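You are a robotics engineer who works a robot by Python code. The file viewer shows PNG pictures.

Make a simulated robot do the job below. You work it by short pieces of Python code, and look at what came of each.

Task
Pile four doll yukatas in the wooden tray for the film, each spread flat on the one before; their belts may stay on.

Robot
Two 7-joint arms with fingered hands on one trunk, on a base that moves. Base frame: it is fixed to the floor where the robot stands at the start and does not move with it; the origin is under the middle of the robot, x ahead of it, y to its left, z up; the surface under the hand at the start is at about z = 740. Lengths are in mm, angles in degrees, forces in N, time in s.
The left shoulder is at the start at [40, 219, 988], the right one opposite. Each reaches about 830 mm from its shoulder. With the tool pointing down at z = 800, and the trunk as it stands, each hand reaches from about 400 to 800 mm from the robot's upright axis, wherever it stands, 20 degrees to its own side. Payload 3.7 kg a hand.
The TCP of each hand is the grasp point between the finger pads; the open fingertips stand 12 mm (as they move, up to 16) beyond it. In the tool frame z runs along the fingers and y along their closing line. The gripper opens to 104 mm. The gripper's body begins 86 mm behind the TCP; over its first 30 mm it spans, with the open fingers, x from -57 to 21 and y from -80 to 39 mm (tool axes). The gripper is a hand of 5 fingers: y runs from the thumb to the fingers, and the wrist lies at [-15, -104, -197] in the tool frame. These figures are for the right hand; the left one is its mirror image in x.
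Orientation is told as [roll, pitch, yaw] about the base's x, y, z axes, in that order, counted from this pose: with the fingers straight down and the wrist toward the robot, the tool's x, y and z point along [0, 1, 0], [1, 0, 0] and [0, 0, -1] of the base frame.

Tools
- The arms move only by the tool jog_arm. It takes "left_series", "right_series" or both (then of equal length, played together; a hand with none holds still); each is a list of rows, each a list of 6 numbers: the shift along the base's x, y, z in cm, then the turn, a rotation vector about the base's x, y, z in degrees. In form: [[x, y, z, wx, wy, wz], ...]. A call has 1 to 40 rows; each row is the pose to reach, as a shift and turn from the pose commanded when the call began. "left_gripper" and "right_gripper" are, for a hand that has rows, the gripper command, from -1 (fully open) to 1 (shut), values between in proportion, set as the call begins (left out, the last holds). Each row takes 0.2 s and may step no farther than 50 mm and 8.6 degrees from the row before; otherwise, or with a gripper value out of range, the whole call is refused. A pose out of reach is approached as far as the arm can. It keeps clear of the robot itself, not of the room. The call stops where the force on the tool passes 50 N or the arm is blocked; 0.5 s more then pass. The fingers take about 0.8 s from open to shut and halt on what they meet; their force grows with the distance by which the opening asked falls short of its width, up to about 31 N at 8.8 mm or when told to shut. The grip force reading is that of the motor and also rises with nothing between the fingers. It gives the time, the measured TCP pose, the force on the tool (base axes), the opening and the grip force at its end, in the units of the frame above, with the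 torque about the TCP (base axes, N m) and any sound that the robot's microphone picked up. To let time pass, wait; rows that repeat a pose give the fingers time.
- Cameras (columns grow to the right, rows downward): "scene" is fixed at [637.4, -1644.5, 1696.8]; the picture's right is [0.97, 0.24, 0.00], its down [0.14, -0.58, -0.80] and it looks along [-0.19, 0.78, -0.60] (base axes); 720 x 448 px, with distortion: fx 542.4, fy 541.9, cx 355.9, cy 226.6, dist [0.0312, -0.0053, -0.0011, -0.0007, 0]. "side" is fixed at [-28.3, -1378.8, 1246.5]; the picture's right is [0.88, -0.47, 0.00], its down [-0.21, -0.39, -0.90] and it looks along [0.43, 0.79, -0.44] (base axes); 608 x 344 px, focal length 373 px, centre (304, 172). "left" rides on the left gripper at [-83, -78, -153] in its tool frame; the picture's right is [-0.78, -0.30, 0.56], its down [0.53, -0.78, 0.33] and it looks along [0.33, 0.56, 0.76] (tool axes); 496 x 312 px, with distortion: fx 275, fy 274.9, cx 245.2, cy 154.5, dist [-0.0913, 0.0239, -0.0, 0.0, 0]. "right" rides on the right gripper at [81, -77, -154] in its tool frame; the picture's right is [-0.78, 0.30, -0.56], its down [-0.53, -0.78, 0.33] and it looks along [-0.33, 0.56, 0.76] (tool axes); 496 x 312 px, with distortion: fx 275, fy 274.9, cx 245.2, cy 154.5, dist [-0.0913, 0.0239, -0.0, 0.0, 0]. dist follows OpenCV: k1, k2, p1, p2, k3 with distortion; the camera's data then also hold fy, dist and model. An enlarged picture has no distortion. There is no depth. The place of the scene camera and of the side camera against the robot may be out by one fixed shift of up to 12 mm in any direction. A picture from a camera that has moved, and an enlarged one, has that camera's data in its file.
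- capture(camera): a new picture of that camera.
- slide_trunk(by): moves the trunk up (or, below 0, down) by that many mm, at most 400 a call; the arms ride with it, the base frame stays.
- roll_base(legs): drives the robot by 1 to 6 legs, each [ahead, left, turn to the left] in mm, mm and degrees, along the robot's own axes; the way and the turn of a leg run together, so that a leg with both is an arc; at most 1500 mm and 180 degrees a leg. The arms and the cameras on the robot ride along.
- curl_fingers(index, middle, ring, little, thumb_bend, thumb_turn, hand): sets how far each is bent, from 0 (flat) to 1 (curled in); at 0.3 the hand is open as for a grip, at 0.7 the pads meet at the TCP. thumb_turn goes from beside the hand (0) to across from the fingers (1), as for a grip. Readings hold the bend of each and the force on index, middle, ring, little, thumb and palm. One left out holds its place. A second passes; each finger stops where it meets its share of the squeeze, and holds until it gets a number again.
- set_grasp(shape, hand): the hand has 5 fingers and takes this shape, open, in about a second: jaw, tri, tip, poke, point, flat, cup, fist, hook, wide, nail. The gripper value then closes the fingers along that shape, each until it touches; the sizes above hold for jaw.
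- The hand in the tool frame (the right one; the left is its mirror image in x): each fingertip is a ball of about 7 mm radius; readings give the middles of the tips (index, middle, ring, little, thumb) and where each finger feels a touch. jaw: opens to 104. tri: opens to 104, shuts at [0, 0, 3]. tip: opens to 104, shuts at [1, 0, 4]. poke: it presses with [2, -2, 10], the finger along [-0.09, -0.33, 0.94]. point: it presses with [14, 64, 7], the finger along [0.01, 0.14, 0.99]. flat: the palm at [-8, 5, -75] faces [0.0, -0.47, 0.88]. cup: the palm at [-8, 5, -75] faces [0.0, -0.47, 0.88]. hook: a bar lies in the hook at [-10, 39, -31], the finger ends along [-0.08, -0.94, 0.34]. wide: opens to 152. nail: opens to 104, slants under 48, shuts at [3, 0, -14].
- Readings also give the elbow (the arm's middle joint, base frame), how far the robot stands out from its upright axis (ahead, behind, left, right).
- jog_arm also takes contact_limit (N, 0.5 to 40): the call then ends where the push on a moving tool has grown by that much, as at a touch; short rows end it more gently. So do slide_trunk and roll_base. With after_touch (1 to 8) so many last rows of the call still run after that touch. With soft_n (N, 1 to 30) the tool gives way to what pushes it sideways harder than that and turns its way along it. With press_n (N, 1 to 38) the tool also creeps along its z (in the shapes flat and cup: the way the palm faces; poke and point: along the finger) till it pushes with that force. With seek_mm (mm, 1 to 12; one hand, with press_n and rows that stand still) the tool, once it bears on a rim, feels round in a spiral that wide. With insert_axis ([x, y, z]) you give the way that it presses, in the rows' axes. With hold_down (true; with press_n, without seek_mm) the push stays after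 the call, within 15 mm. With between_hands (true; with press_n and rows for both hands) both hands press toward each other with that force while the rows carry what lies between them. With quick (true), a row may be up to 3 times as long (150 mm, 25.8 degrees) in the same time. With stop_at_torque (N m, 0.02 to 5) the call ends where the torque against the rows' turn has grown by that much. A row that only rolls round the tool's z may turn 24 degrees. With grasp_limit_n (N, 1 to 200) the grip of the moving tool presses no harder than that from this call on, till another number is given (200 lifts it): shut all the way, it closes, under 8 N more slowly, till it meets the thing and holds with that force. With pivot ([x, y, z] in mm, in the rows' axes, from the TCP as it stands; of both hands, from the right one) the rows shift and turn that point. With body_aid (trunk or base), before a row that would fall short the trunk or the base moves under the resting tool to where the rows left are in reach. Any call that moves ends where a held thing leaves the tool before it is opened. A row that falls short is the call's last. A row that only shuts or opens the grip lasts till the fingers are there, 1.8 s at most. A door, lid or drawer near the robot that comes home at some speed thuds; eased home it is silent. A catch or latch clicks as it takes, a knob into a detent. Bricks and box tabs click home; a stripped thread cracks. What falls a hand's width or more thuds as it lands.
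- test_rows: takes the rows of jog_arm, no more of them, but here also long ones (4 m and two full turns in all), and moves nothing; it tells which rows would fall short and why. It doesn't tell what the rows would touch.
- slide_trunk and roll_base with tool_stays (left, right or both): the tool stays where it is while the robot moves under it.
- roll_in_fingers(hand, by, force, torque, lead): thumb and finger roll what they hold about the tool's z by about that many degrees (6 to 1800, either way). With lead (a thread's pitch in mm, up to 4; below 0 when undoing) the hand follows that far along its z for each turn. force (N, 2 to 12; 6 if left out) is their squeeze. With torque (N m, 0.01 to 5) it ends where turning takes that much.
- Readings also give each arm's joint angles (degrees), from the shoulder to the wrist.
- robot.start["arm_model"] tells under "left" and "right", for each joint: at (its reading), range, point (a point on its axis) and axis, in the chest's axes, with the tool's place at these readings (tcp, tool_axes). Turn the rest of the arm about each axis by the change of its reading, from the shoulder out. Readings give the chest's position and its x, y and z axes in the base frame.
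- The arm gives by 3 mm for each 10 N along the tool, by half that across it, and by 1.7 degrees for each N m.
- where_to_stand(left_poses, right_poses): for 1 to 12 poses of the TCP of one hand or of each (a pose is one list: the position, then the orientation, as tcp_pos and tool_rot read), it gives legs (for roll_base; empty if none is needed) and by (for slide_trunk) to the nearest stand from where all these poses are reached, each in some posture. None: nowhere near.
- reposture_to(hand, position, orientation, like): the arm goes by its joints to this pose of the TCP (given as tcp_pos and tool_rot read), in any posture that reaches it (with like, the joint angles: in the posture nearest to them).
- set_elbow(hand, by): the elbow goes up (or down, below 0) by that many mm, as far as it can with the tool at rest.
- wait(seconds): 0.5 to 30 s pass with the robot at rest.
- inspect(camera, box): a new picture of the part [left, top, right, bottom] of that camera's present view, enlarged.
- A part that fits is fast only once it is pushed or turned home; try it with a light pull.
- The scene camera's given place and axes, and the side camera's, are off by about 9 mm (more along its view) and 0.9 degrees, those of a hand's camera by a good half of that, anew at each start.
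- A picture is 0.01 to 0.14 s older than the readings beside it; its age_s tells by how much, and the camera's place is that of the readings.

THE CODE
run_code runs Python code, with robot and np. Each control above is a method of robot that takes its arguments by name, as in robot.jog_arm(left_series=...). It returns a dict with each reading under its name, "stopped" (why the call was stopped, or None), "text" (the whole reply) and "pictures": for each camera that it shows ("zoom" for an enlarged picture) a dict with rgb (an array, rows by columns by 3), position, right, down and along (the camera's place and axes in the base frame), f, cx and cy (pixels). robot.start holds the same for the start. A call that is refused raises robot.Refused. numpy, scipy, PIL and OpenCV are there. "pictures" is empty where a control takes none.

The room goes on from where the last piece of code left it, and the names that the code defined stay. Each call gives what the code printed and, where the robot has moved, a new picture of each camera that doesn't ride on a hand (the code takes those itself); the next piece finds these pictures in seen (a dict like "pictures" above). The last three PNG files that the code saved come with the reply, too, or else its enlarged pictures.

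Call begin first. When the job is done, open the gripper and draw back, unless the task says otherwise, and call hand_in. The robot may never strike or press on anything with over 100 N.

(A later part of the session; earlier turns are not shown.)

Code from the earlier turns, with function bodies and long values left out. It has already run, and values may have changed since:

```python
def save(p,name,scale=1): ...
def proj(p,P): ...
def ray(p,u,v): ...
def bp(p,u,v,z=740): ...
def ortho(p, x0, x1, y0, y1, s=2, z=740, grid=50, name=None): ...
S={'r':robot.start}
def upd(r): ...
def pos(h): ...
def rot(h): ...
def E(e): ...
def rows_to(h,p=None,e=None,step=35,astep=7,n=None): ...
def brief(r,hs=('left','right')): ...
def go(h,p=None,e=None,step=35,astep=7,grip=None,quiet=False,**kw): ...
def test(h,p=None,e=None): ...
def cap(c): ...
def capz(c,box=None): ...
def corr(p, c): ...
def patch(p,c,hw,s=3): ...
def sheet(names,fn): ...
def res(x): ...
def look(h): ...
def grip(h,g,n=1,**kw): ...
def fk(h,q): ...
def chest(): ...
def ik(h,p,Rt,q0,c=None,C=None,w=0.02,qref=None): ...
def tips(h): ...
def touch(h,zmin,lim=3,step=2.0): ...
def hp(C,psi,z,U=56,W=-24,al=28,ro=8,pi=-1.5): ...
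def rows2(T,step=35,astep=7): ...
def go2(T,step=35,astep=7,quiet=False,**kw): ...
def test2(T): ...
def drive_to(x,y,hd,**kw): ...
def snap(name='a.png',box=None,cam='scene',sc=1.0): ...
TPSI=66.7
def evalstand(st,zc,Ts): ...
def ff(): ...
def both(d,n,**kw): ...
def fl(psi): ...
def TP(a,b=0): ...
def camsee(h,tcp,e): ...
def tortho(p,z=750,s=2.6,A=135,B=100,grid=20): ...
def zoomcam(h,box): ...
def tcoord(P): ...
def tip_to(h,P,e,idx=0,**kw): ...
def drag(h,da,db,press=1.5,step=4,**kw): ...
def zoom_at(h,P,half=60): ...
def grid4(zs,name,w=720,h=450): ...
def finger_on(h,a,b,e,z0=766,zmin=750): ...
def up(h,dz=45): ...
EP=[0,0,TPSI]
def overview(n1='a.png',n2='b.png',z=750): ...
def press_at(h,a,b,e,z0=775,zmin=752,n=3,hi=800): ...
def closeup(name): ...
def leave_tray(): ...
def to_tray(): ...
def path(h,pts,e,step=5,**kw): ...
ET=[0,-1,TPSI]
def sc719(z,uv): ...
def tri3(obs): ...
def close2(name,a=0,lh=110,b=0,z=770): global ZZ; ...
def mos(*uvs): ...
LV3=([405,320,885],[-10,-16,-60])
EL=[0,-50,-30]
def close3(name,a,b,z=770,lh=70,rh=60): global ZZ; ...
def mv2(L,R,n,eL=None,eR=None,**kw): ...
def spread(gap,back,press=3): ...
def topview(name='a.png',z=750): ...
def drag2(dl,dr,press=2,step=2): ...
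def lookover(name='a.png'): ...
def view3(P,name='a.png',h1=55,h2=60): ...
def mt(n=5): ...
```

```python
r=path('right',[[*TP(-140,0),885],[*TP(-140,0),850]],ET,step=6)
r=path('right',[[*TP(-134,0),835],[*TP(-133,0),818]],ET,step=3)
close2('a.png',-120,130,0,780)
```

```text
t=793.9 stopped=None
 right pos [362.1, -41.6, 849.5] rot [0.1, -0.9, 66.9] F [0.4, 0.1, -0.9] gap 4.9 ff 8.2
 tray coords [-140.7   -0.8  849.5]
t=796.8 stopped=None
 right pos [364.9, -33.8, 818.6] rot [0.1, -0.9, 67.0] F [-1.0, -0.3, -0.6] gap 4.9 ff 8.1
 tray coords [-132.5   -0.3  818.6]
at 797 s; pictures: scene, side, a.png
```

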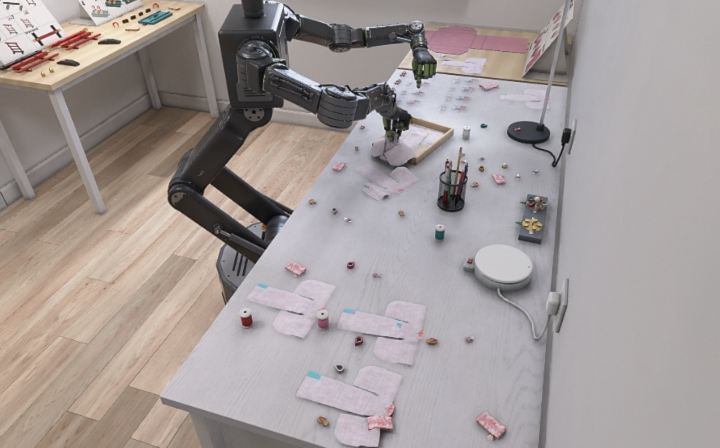

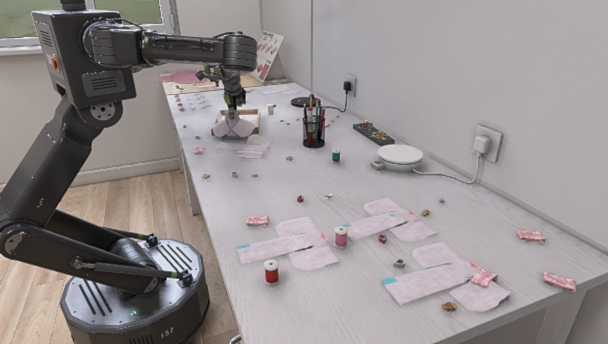

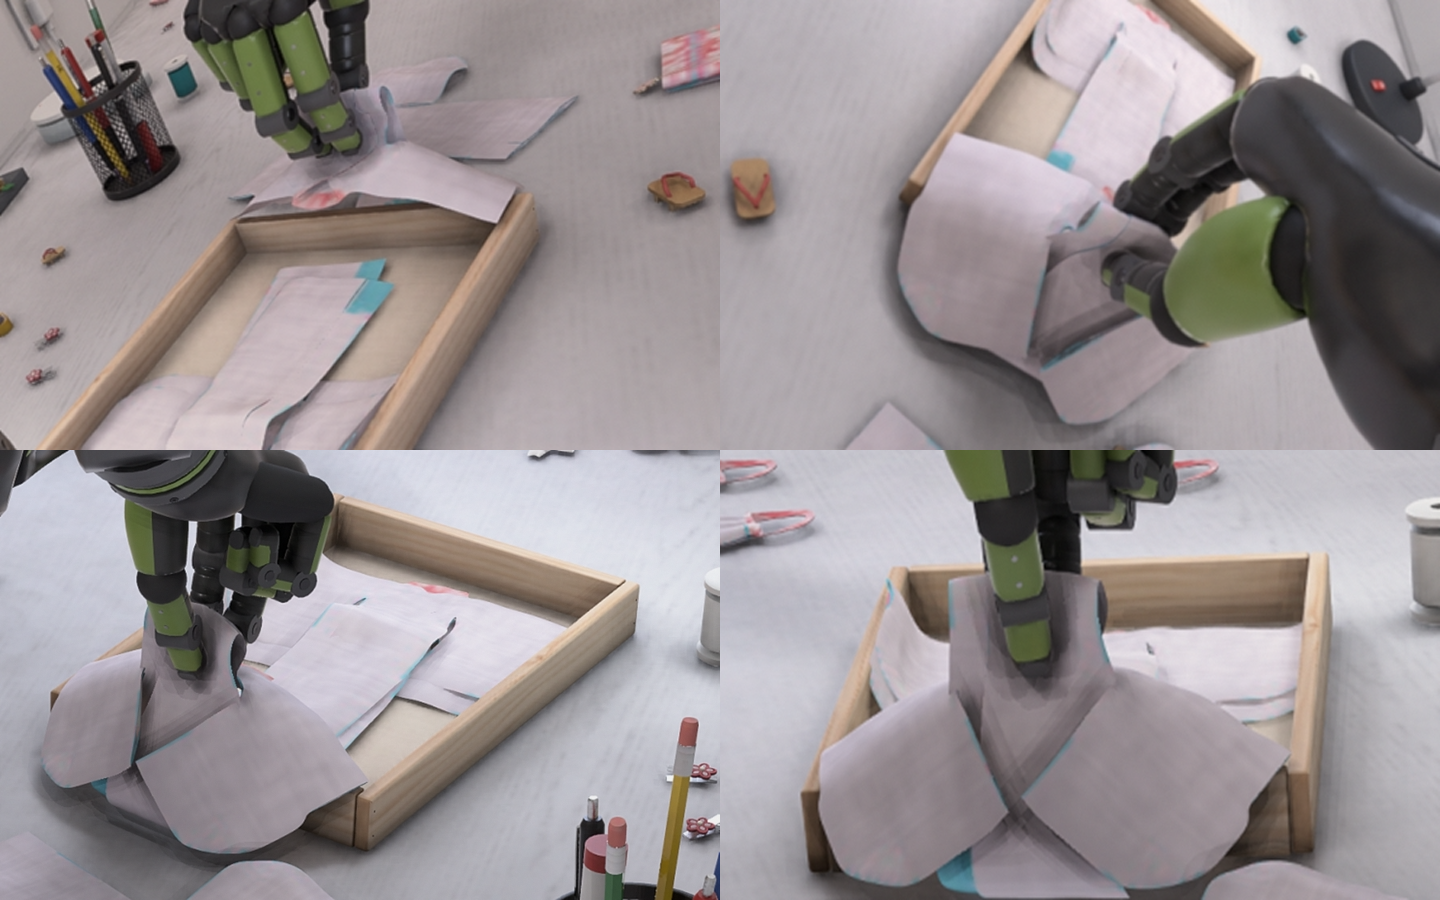

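```python
ET3=[0,-3,TPSI+5]
r=path('right',[[*TP(-131,-8),808],[*TP(-131,-10),798],[*TP(-132,-10),787]],ET3,step=2.5)
close2('a.png',-120,130,0,770)
```

```text
t=800.3 stopped=None
 right pos [375.5, -37.7, 785.9] rot [-0.2, -3.1, 71.4] F [-0.5, -1.0, 0.0] gap 4.9 ff 8.3
 tray coords [-131.9  -11.6  785.9]
at 800 s; pictures: scene, side, a.png
```

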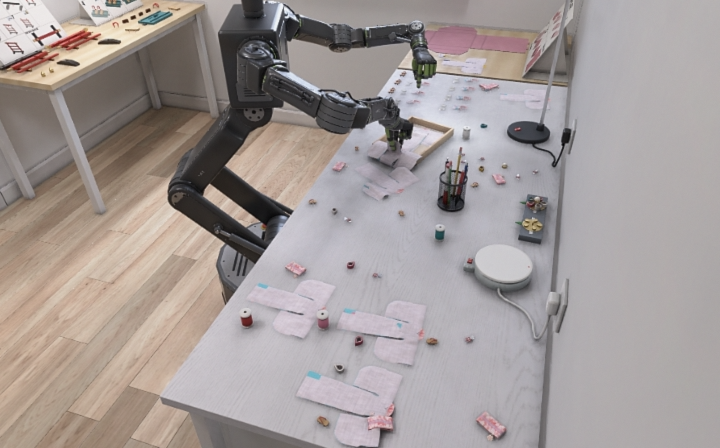

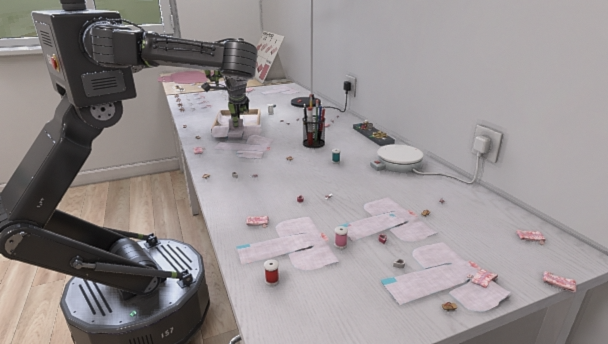

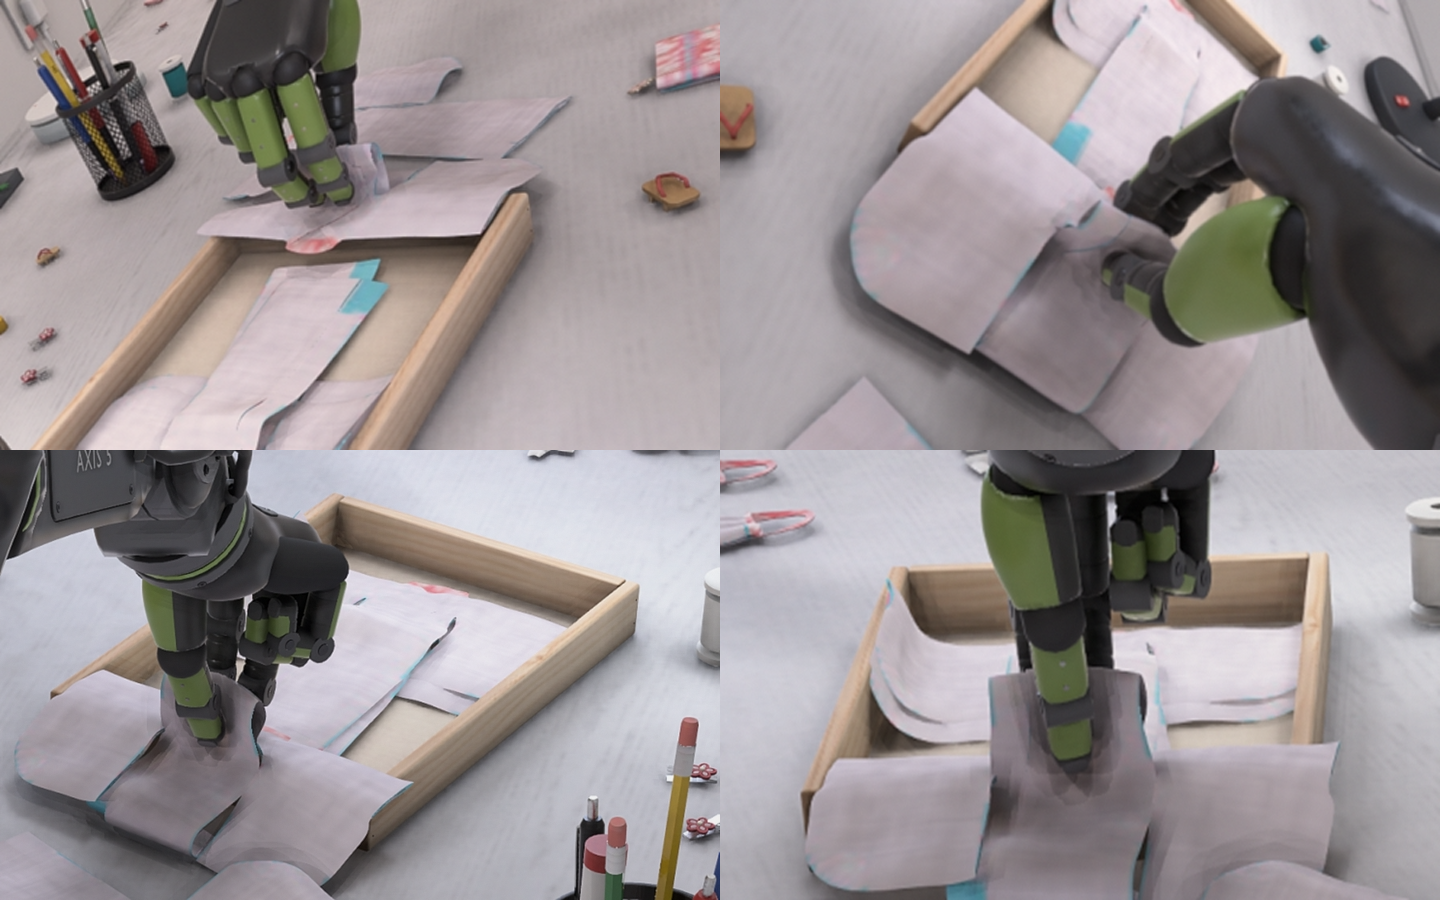

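```python
print('Lc',mos((481,236),(975,88)),'Rc',mos((198,234),(412,783),(1339,742)))
r=path('right',[[*TP(-131,-6),787],[*TP(-131,18),786.5]],ET3,step=2.5)
close2('a.png',-110,110,50,770)
```

```text
Lc (array([-98.2,  79. , 764.3]), [1.8, 1.8]) Rc (array([-108.3, -100.4,  769.7]), [1.3, 0.7, 2.5])
t=803.2 stopped=None
 right pos [347.5, -24.4, 787.8] rot [-0.1, -3.1, 71.9] F [0.3, 1.2, 0.6] gap 4.9 ff 7.9
 tray coords [-130.7   19.4  787.8]
at 803 s; pictures: scene, side, a.png
```

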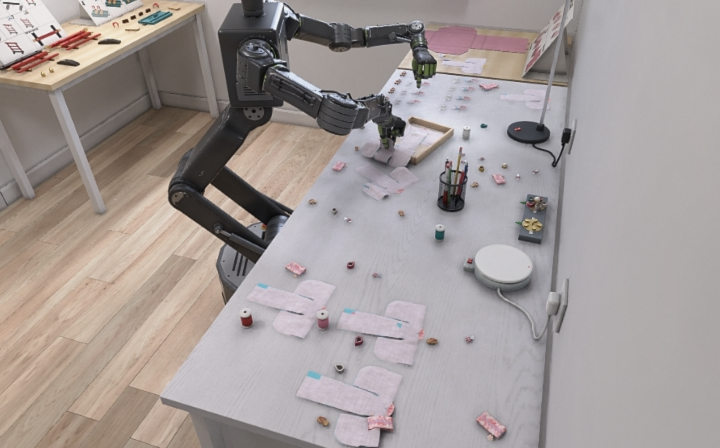

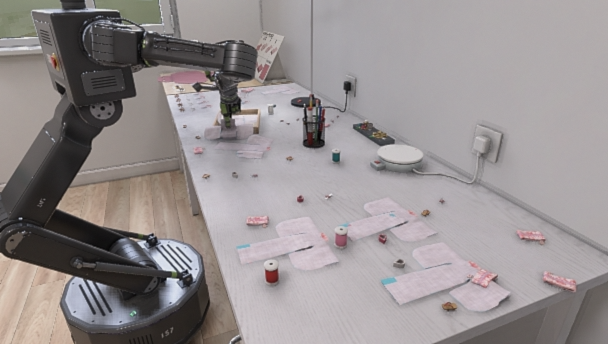

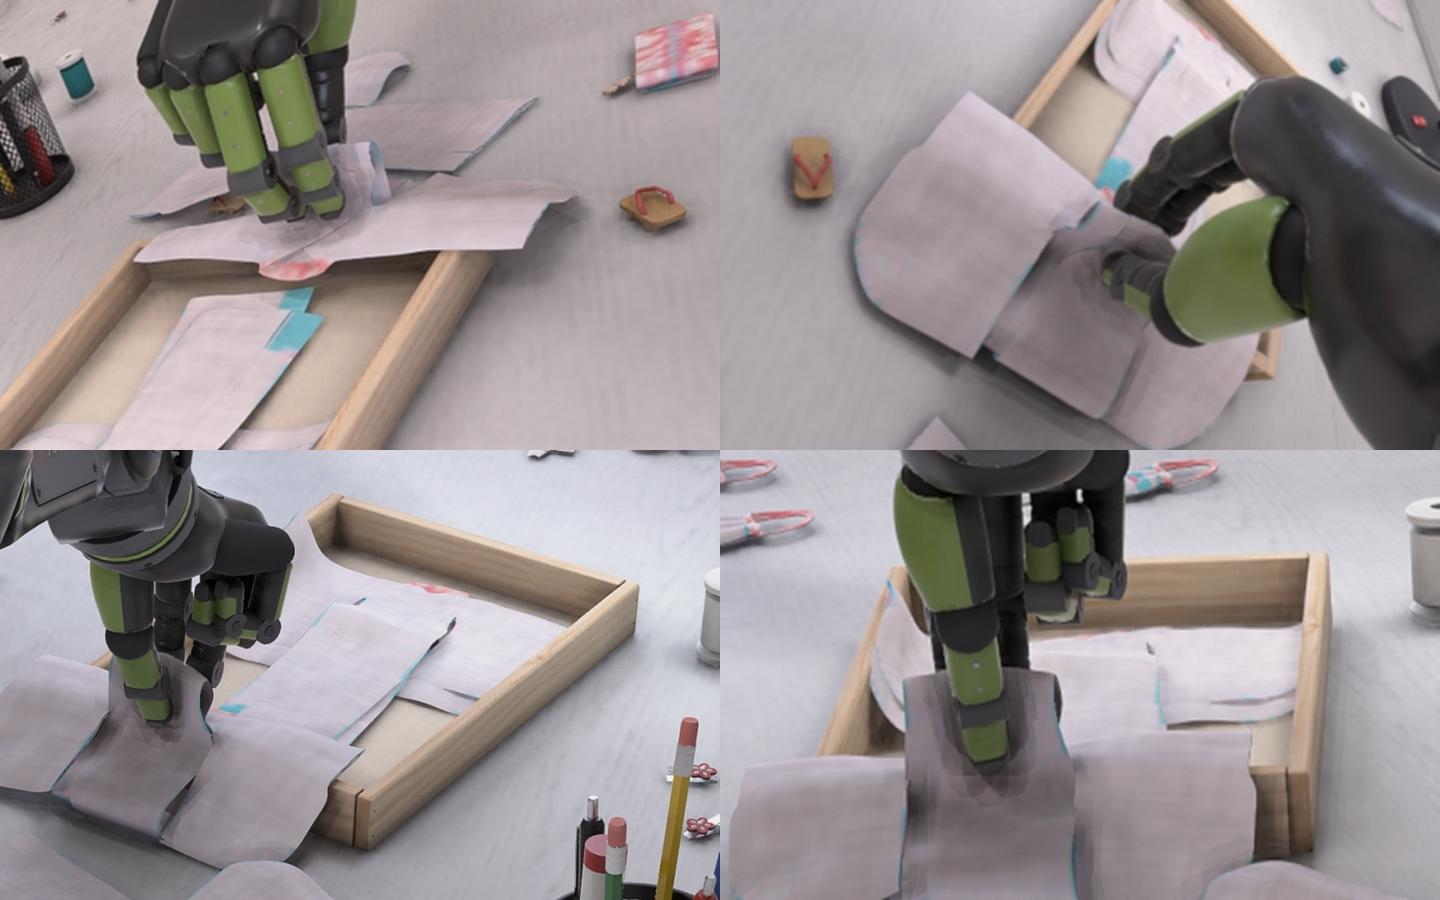

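```python
Lc=mos((522,250),(969,92)); print('Lc',Lc,'Rc',mos((134,262),(363,749),(1250,731)))
def left_approach(a):
    upd(robot.set_grasp(shape='tip',hand='left'))
    r=grip('left',0.42,n=4,grasp_limit_n=200)
    go('left',[*TP(-60,170),860],[0,-40,-35],step=30,astep=6,quiet=True)
    go('left',[*TP(a+3,135),810],EL,step=20,astep=5,quiet=True)
    path('left',[[*TP(a,120),790],[*TP(a,116),772]],EL,step=4,contact_limit=4)
    path('left',[[*TP(a,97),771.5]],EL,step=3,contact_limit=4)
    print(tcoord(tips('left'))[[0,4]].tolist())
aL=float(Lc[0][0])-11
assert 105<Lc[0][1]<116 and Lc[0][2]>761
left_approach(aL)
close3('a.png',-110,105,770,90,90)
```

```text
Lc (array([-101.6,  110.7,  764.7]), [0.7, 0.5]) Rc (array([-98.6, -68.1, 772.1]), [0.3, 0.9, 0.6])
t=814.1 stopped=None
 left pos [267.2, 30.0, 772.9] rot [-0.1, -50.1, -29.9] F [-0.9, 0.3, -0.2] gap 29.9 ff 0.1
 tray coords [-112.5  114.6  772.9]
t=815.9 stopped=None
 left pos [282.8, 23.0, 770.1] rot [-0.1, -50.1, -29.9] F [0.3, -0.5, 0.1] gap 29.9 ff 0.2
 tray coords [-112.8   97.5  770.1]
[[-114.7, 81.3, 783.6], [-110.6, 110.1, 750.4]]
at 816 s; pictures: scene, side, a.png
```

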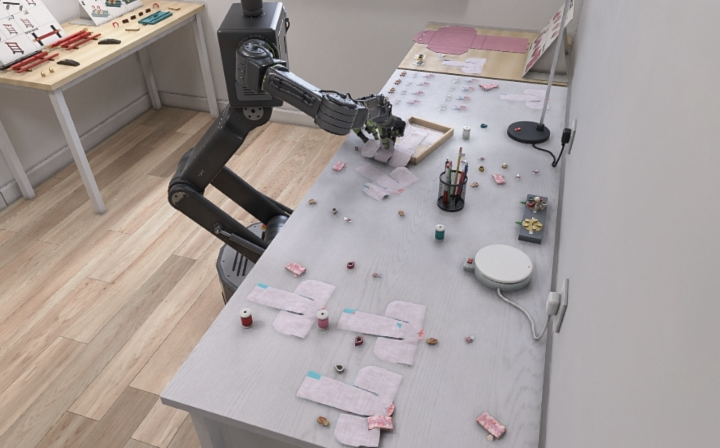

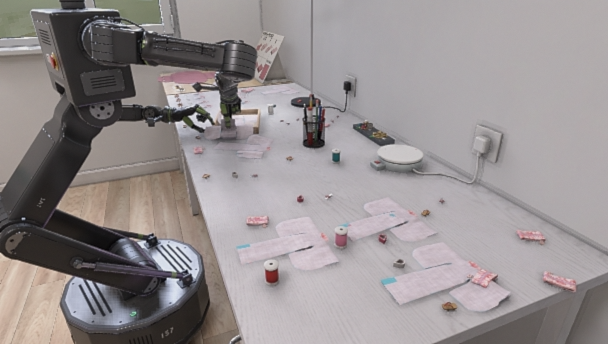

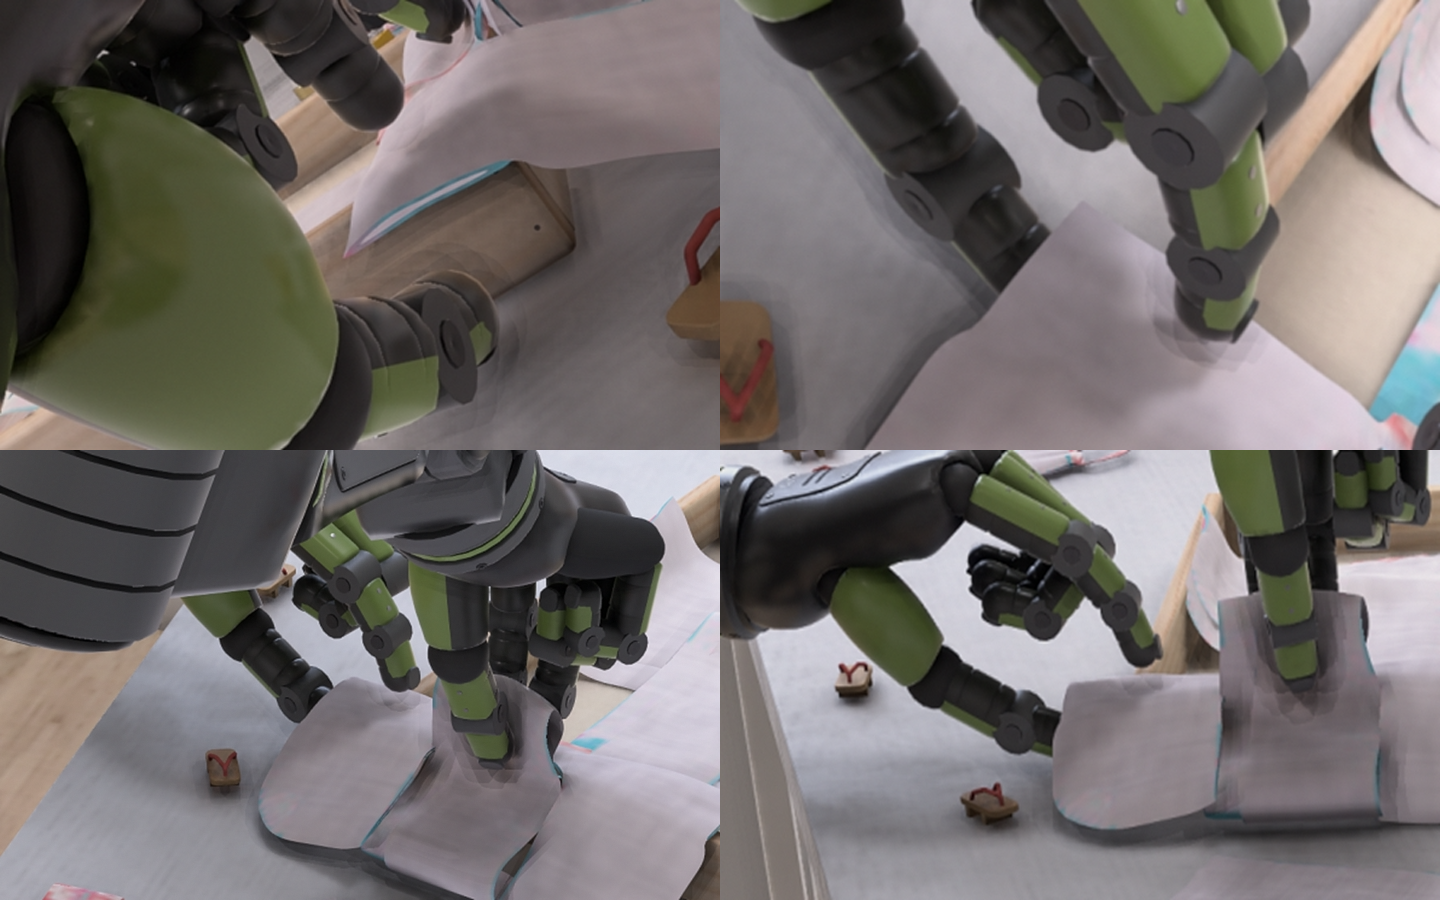

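```python
def left_pinch(a):
    path('left',[[*TP(a,92),775]],EL,step=3,contact_limit=4)
    path('left',[[*TP(a,95),776.5]],EL,step=1.2,left_gripper=0.7)
    path('left',[[*TP(a,97),779]],EL,step=1,left_gripper=0.88)
    path('left',[[*TP(a,96.5),782]],EL,step=1,left_gripper=1,grasp_limit_n=4)
    print(S['r']['left_fingertips'])
left_pinch(aL)
r=mv2((aL,95,793),None,5,EL)
r=mv2((aL+2,57,794),(-129,-19,787),12,EL,[0,-6,TPSI+5])
r=mv2((aL+37,57,794),(-94,-19,789),10,EL,[0,-8,TPSI+5])
close3('a.png',-100,0,775,200,200)
```

```text
t=816.8 stopped=None
 left pos [288.8, 22.4, 775.6] rot [-0.2, -50.1, -29.9] F [0.4, 0.4, -0.1] gap 29.9 ff 0.1
 tray coords [-111.    91.8  775.6]
t=818.1 stopped=None
 left pos [284.1, 20.0, 776.4] rot [0.5, -49.6, -30.2] F [0.0, 0.2, 0.0] gap 15.4 ff 0.0
 tray coords [-115.    95.2  776.4]
t=819.5 stopped=None
 left pos [283.2, 24.3, 779.3] rot [-0.2, -50.1, -29.8] F [0.4, -0.5, 1.1] gap 8.2 ff 14.2
 tray coords [-111.4   97.7  779.3]
t=821.0 stopped=None
 left pos [283.4, 21.9, 781.4] rot [-0.2, -50.1, -29.8] F [-0.1, -0.3, 0.0] gap 3.8 ff 4.2
 tray coords [-113.6   96.6  781.4]
[[-1.4, 7.3, 2.8], [7.8, -2.5, -55.8], [24.5, -4.6, -63.4], [35.3, -5.1, -69.0], [2.2, -6.9, 1.8]]
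t=822.4 stopped=None
 left pos [285.9, 23.9, 793.2] rot [-0.2, -50.1, -29.8] F [0.0, -0.1, 0.6] gap 3.7 ff 4.1
 right pos [347.9, -24.2, 787.0] rot [-0.1, -3.1, 71.9] F [0.5, 0.0, 0.0] gap 4.9 ff 8.1
 L [-110.7   95.1  793.2]  R [-130.4   19.1  787. ]
t=825.7 stopped=None
 left pos [321.7, 7.7, 793.5] rot [-0.2, -50.1, -29.8] F [-0.2, 0.4, -0.2] gap 3.7 ff 3.5
 right pos [381.8, -38.3, 785.9] rot [0.6, -6.0, 71.8] F [-0.2, 1.0, 0.5] gap 4.9 ff 8.2
 L [-111.4   55.8  793.5]  R [-129.9  -17.6  785.9]
t=828.2 stopped=None
 left pos [333.7, 41.1, 795.1] rot [0.4, -49.7, -30.7] F [0.1, 0.0, -0.7] gap 3.7 ff 4.3
 right pos [398.0, -5.3, 788.8] rot [-0.1, -7.7, 71.4] F [-0.4, 0.2, 0.0] gap 4.9 ff 8.1
 L [-76.   58.  795.1]  R [-93.2 -19.5 788.8]
at 828 s; pictures: scene, side, a.png
```

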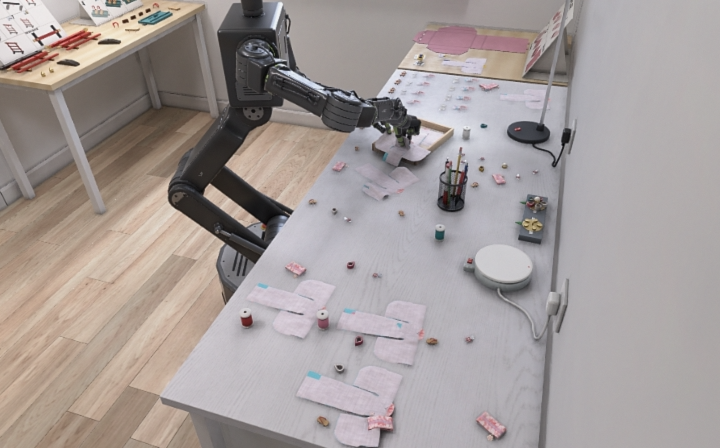

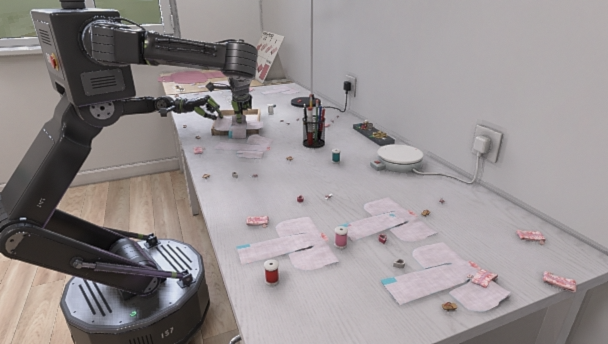

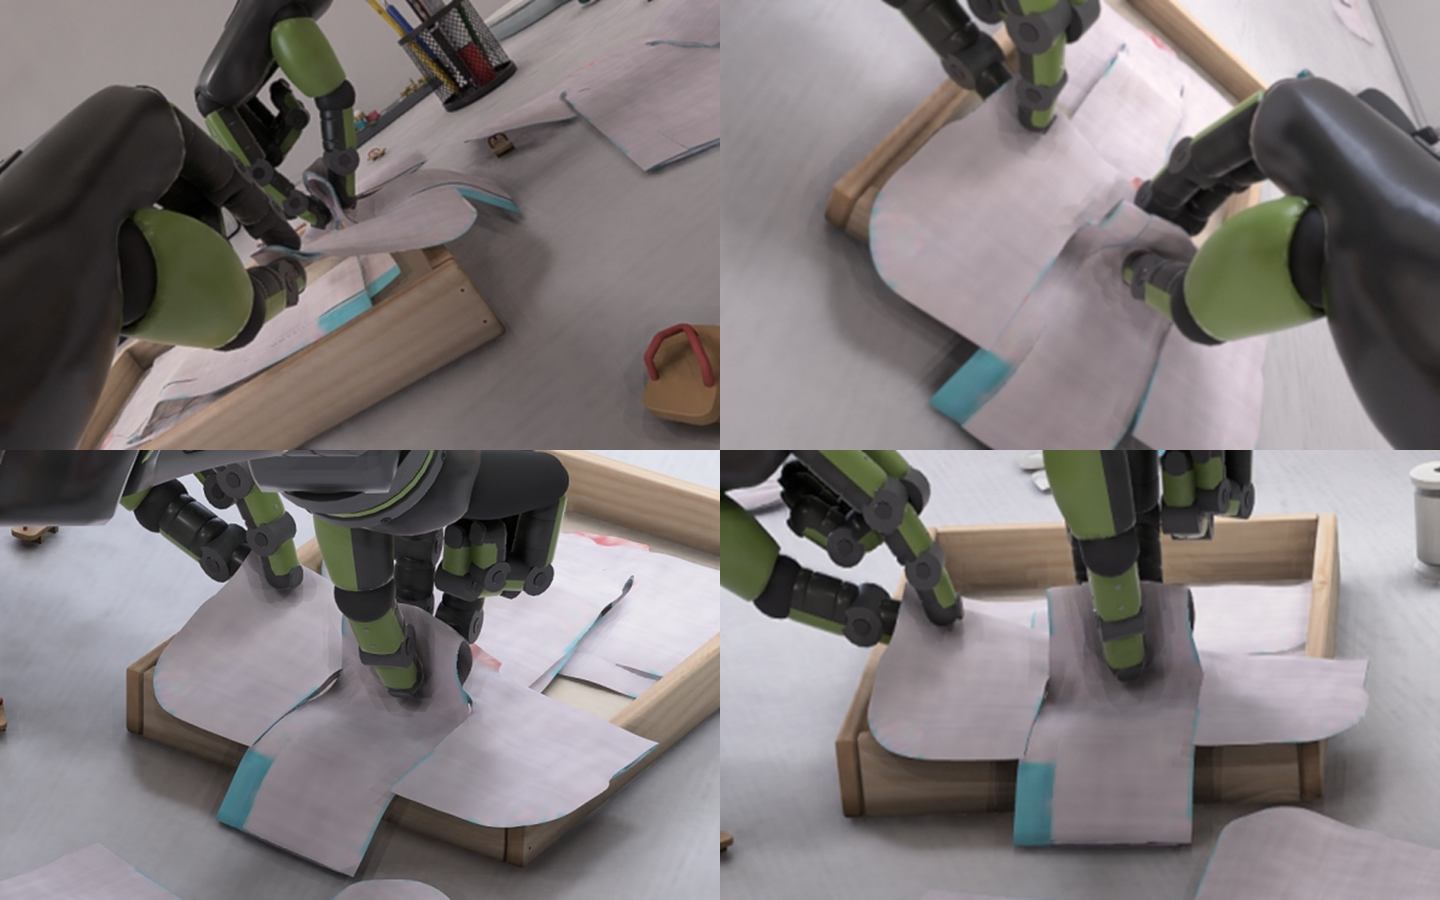

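```python
E3=[0,-10,TPSI+5]
r=mv2((-5,58,797),(-23,-18,791),14,EL,E3)
r=mv2((40,58,799),(22,-17,793),10,EL,E3)
close3('a.png',0,0,770,200,200)
```

```text
t=832.2 stopped=None
 left pos [362.5, 106.2, 796.2] rot [0.3, -49.9, -30.1] F [-0.8, -0.4, 0.1] gap 3.7 ff 4.2
 right pos [424.5, 60.6, 790.5] rot [-0.2, -10.0, 72.0] F [0.3, -0.1, -0.4] gap 4.9 ff 8.4
 L [ -4.8  57.3 796.2]  R [-22.2 -17.7 790.5]
t=835.3 stopped=None
 left pos [378.2, 148.6, 799.4] rot [-0.2, -50.2, -29.6] F [0.2, 0.6, -0.8] gap 3.7 ff 3.7
 right pos [441.4, 99.7, 794.8] rot [0.1, -10.3, 71.4] F [-0.1, -0.3, 0.2] gap 4.9 ff 8.4
 L [ 40.3  59.6 799.4]  R [ 20.4 -17.8 794.8]
at 835 s; pictures: scene, side, a.png
```

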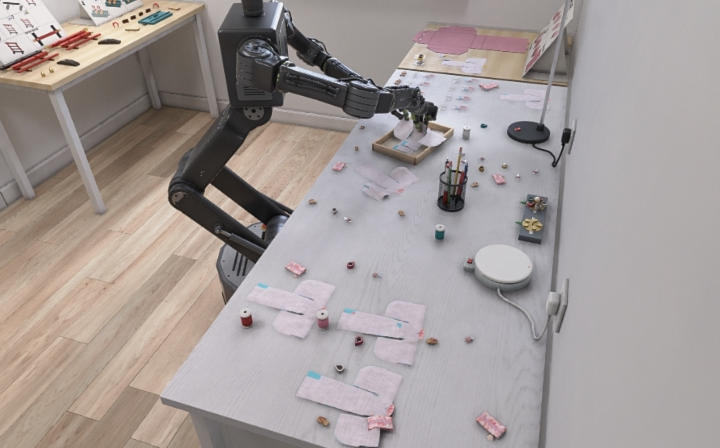

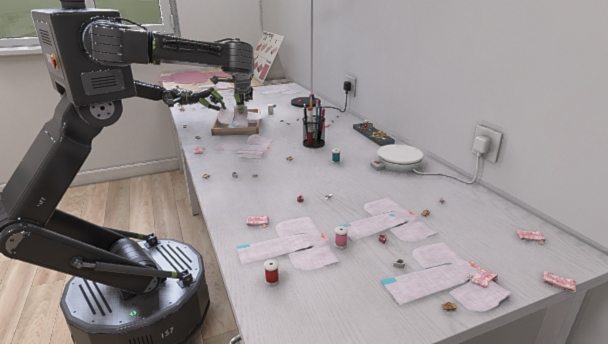

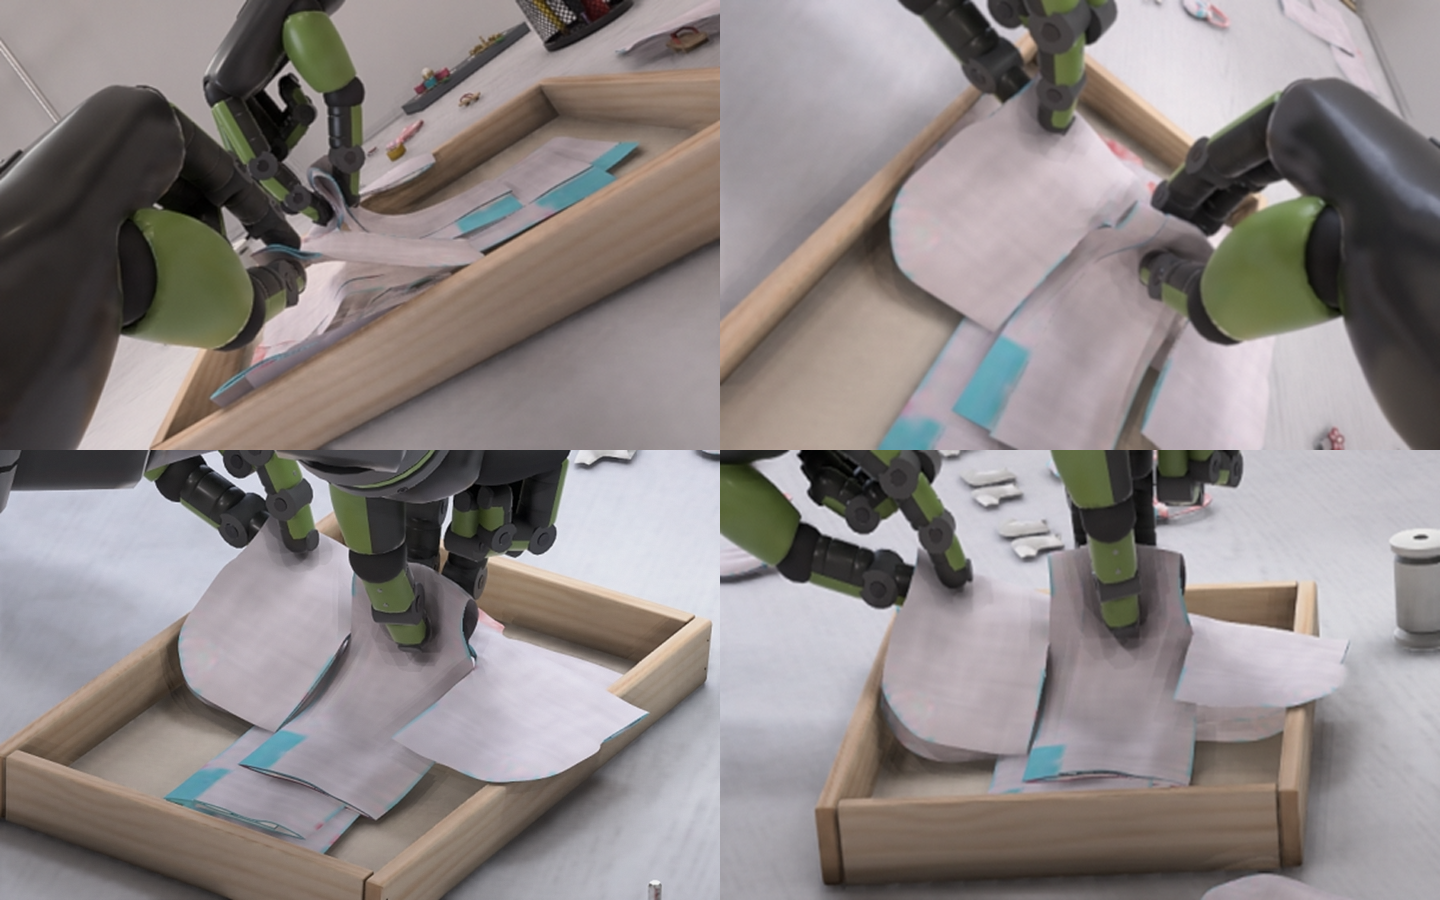

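```python
r=mv2((70,70,799),(52,-5,791),8,EL,E3)
r=mv2((85,79,797),(67,4,786),6,EL,[0,-8,TPSI+5])
close3('a.png',50,0,770,200,200)
```

```text
t=837.4 stopped=None
 left pos [380.4, 180.2, 799.3] rot [-0.4, -50.2, -30.1] F [-0.3, 0.7, -0.8] gap 3.7 ff 3.5
 right pos [440.8, 133.6, 791.0] rot [-0.1, -9.8, 71.9] F [-0.6, -0.9, 0.0] gap 4.9 ff 7.7
 L [ 70.2  70.1 799.3]  R [ 51.3  -3.8 791. ]
t=838.9 stopped=None
 left pos [379.4, 196.6, 795.3] rot [-0.2, -49.8, -29.7] F [0.8, 0.7, 0.7] gap 3.7 ff 4.2
 right pos [441.3, 152.2, 784.6] rot [0.1, -8.2, 71.5] F [0.2, -0.3, -0.1] gap 4.9 ff 8.3
 L [ 84.9  77.5 795.3]  R [ 68.6   3.1 784.6]
at 839 s; pictures: scene, side, a.png
```

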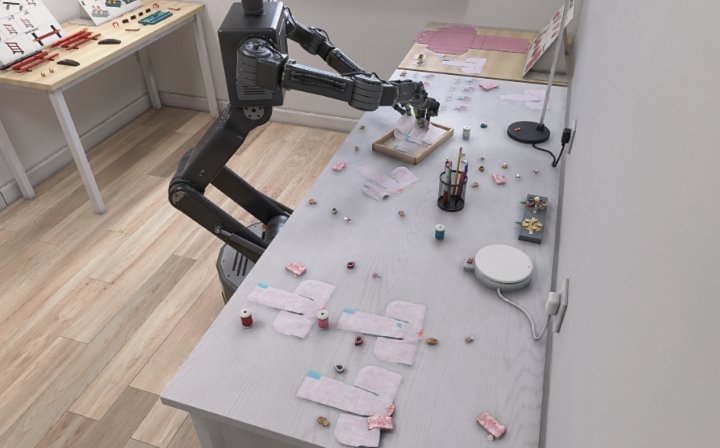

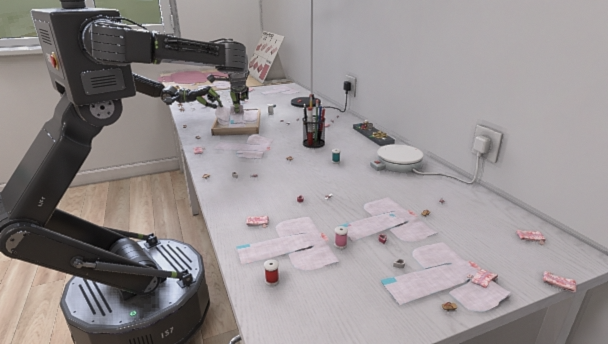

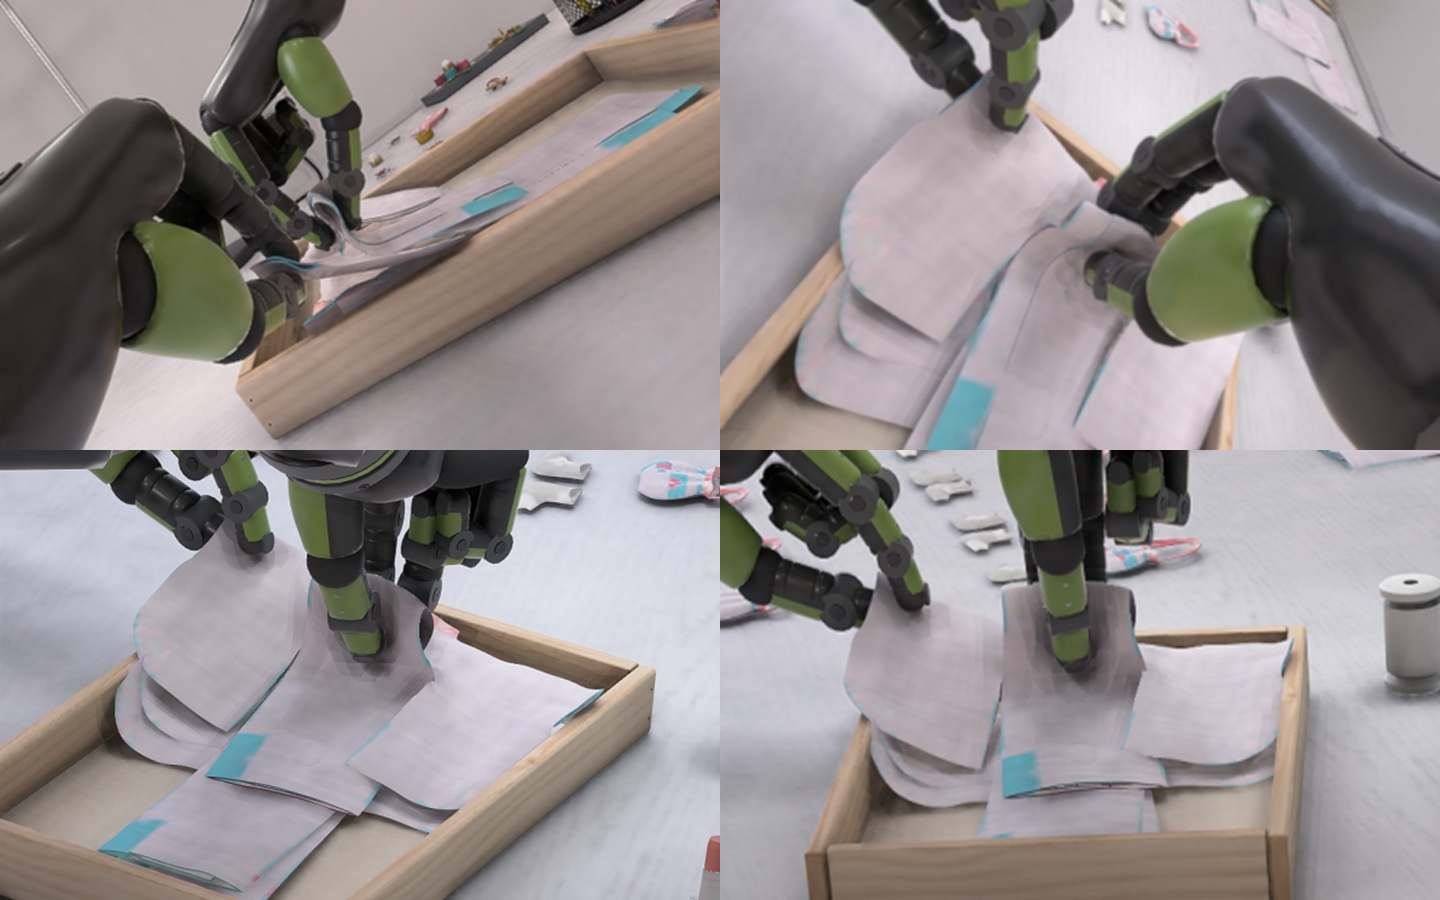

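```python
r=mv2((85,77,795),(67,4,780),3,EL,[0,-7,TPSI+5])
r=grip('left',0.75,n=3)
r=path('left',[[*TP(85,116),798]],EL,step=5)
r=path('left',[[*TP(85,140),830]],EL,step=12)
r=path('right',[[*TP(67,3.5),763]],[0,-4,TPSI+5],step=2.5)
print(tcoord(tips('right'))[[0,1,4]].tolist())
r=go('left',[330,290,870],[-5,-35,-45],step=25,astep=5,quiet=True)
r=upd(robot.set_grasp(shape='poke',hand='left'))
r=go('left',*LV3,step=25,astep=5,quiet=True,grasp_limit_n=200)
close3('a.png',50,0,760,130,200)
```

```text
t=840.1 stopped=None
 left pos [380.5, 197.3, 795.2] rot [0.3, -50.2, -30.2] F [0.2, 0.0, 0.5] gap 3.7 ff 4.2
 right pos [438.6, 150.7, 781.2] rot [0.0, -6.6, 71.8] F [0.1, 0.4, 0.8] gap 4.9 ff 7.6
 L [ 85.9  76.8 795.2]  R [ 66.1   5.  781.2]
t=843.6 stopped=None
 left pos [342.1, 210.2, 798.1] rot [0.3, -50.2, -30.2] F [-0.5, 0.7, 0.2] gap 11.5 ff 0.1
 tray coords [ 82.6 117.1 798.1]
t=844.9 stopped=None
 left pos [323.8, 223.6, 830.3] rot [0.2, -49.6, -30.0] F [-0.2, -0.4, -0.2] gap 11.5 ff 0.1
 tray coords [ 87.7 139.2 830.3]
t=846.9 stopped=None
 right pos [441.8, 151.6, 762.5] rot [0.2, -4.6, 71.8] F [0.0, 0.8, 0.0] gap 4.9 ff 7.8
 tray coords [ 68.2   2.4 762.5]
[[74.9, 11.1, 760.4], [75.0, -6.5, 759.8], [60.8, 2.8, 759.5]]
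at 852 s; pictures: scene, side, a.png
```

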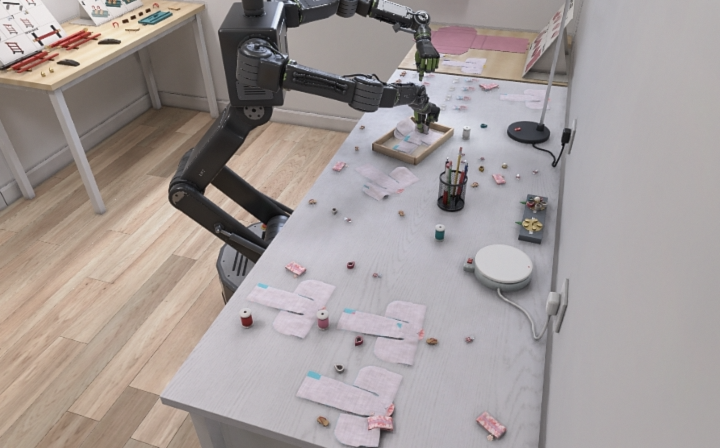

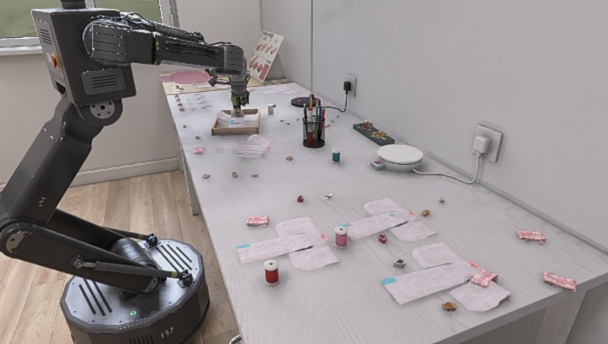

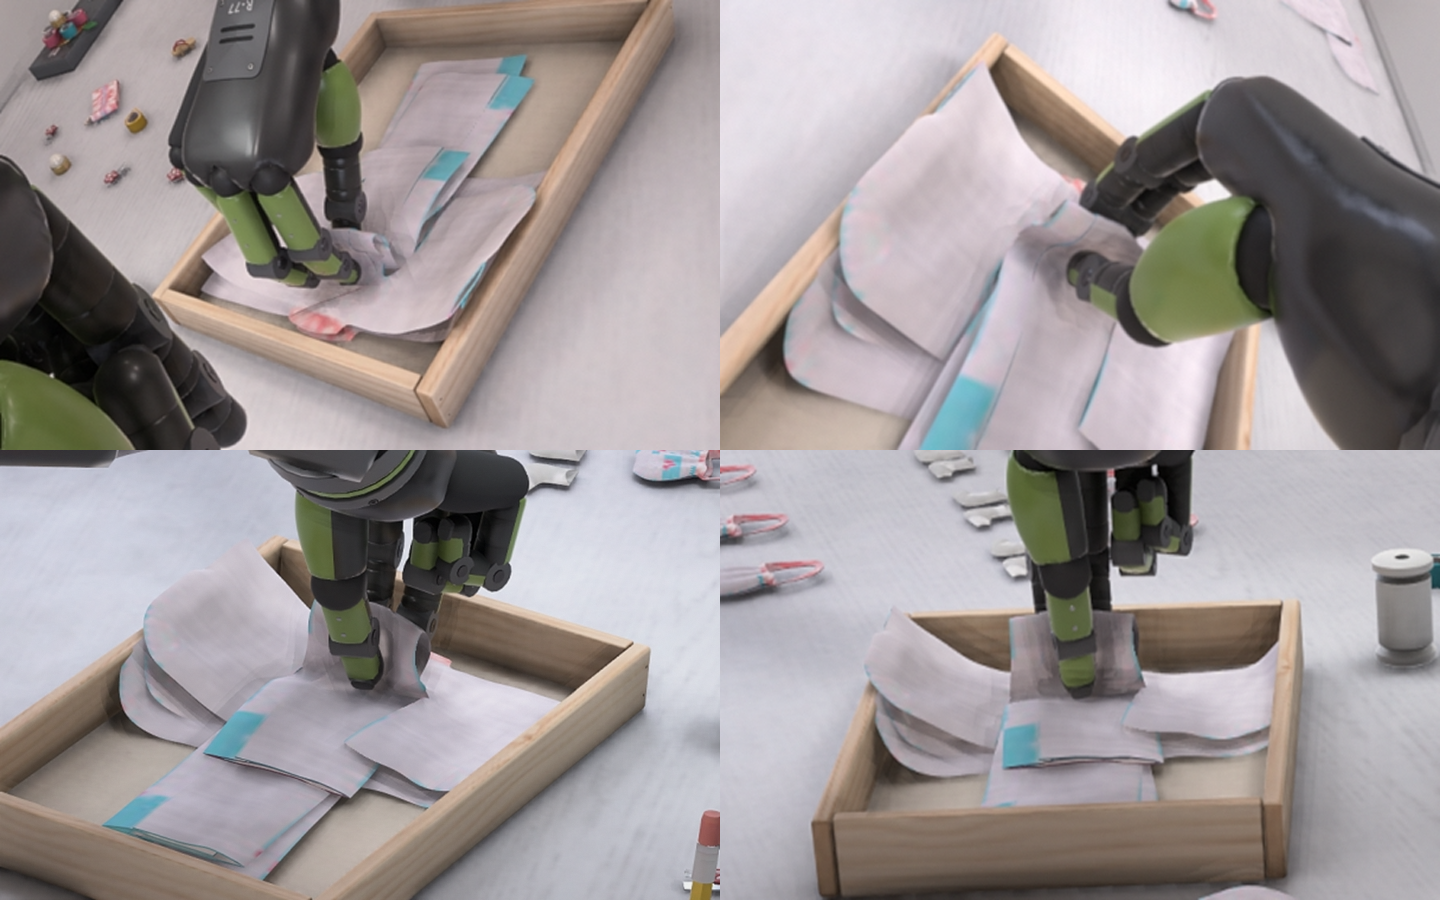

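```python
r=path('right',[[*TP(67,3.5),763.5]],[0,-2,TPSI+5],step=1)
r=grip('right',0.6,n=3,grasp_limit_n=200); brief(r,('right',))
r=path('right',[pos('right')+[0,0,50]],[0,-2,TPSI+5],step=5)
r=go('right',[*TP(-60,-20),860],EP,step=25,quiet=True)
r=upd(robot.set_grasp(shape='poke',hand='right'))
p=lookover()
```

```text
t=853.1 stopped=None
 right pos [440.1, 150.7, 764.3] rot [-0.2, -2.0, 71.7] F [-0.1, -0.3, 0.7] gap 4.9 ff 7.9
 tray coords [ 66.7   3.6 764.3]
t=854.7 stopped=None
 right pos [440.3, 151.0, 764.5] rot [-0.2, -2.0, 71.8] F [0.5, 1.0, -0.1] gap 20.6 ff 0.1
t=857.0 stopped=None
 right pos [440.5, 148.8, 812.8] rot [-0.3, -2.0, 71.8] F [0.0, -0.5, 0.0] gap 20.6 ff 0.0
 tray coords [ 65.1   2.5 812.8]
at 866 s; pictures: scene, side, a.png
```

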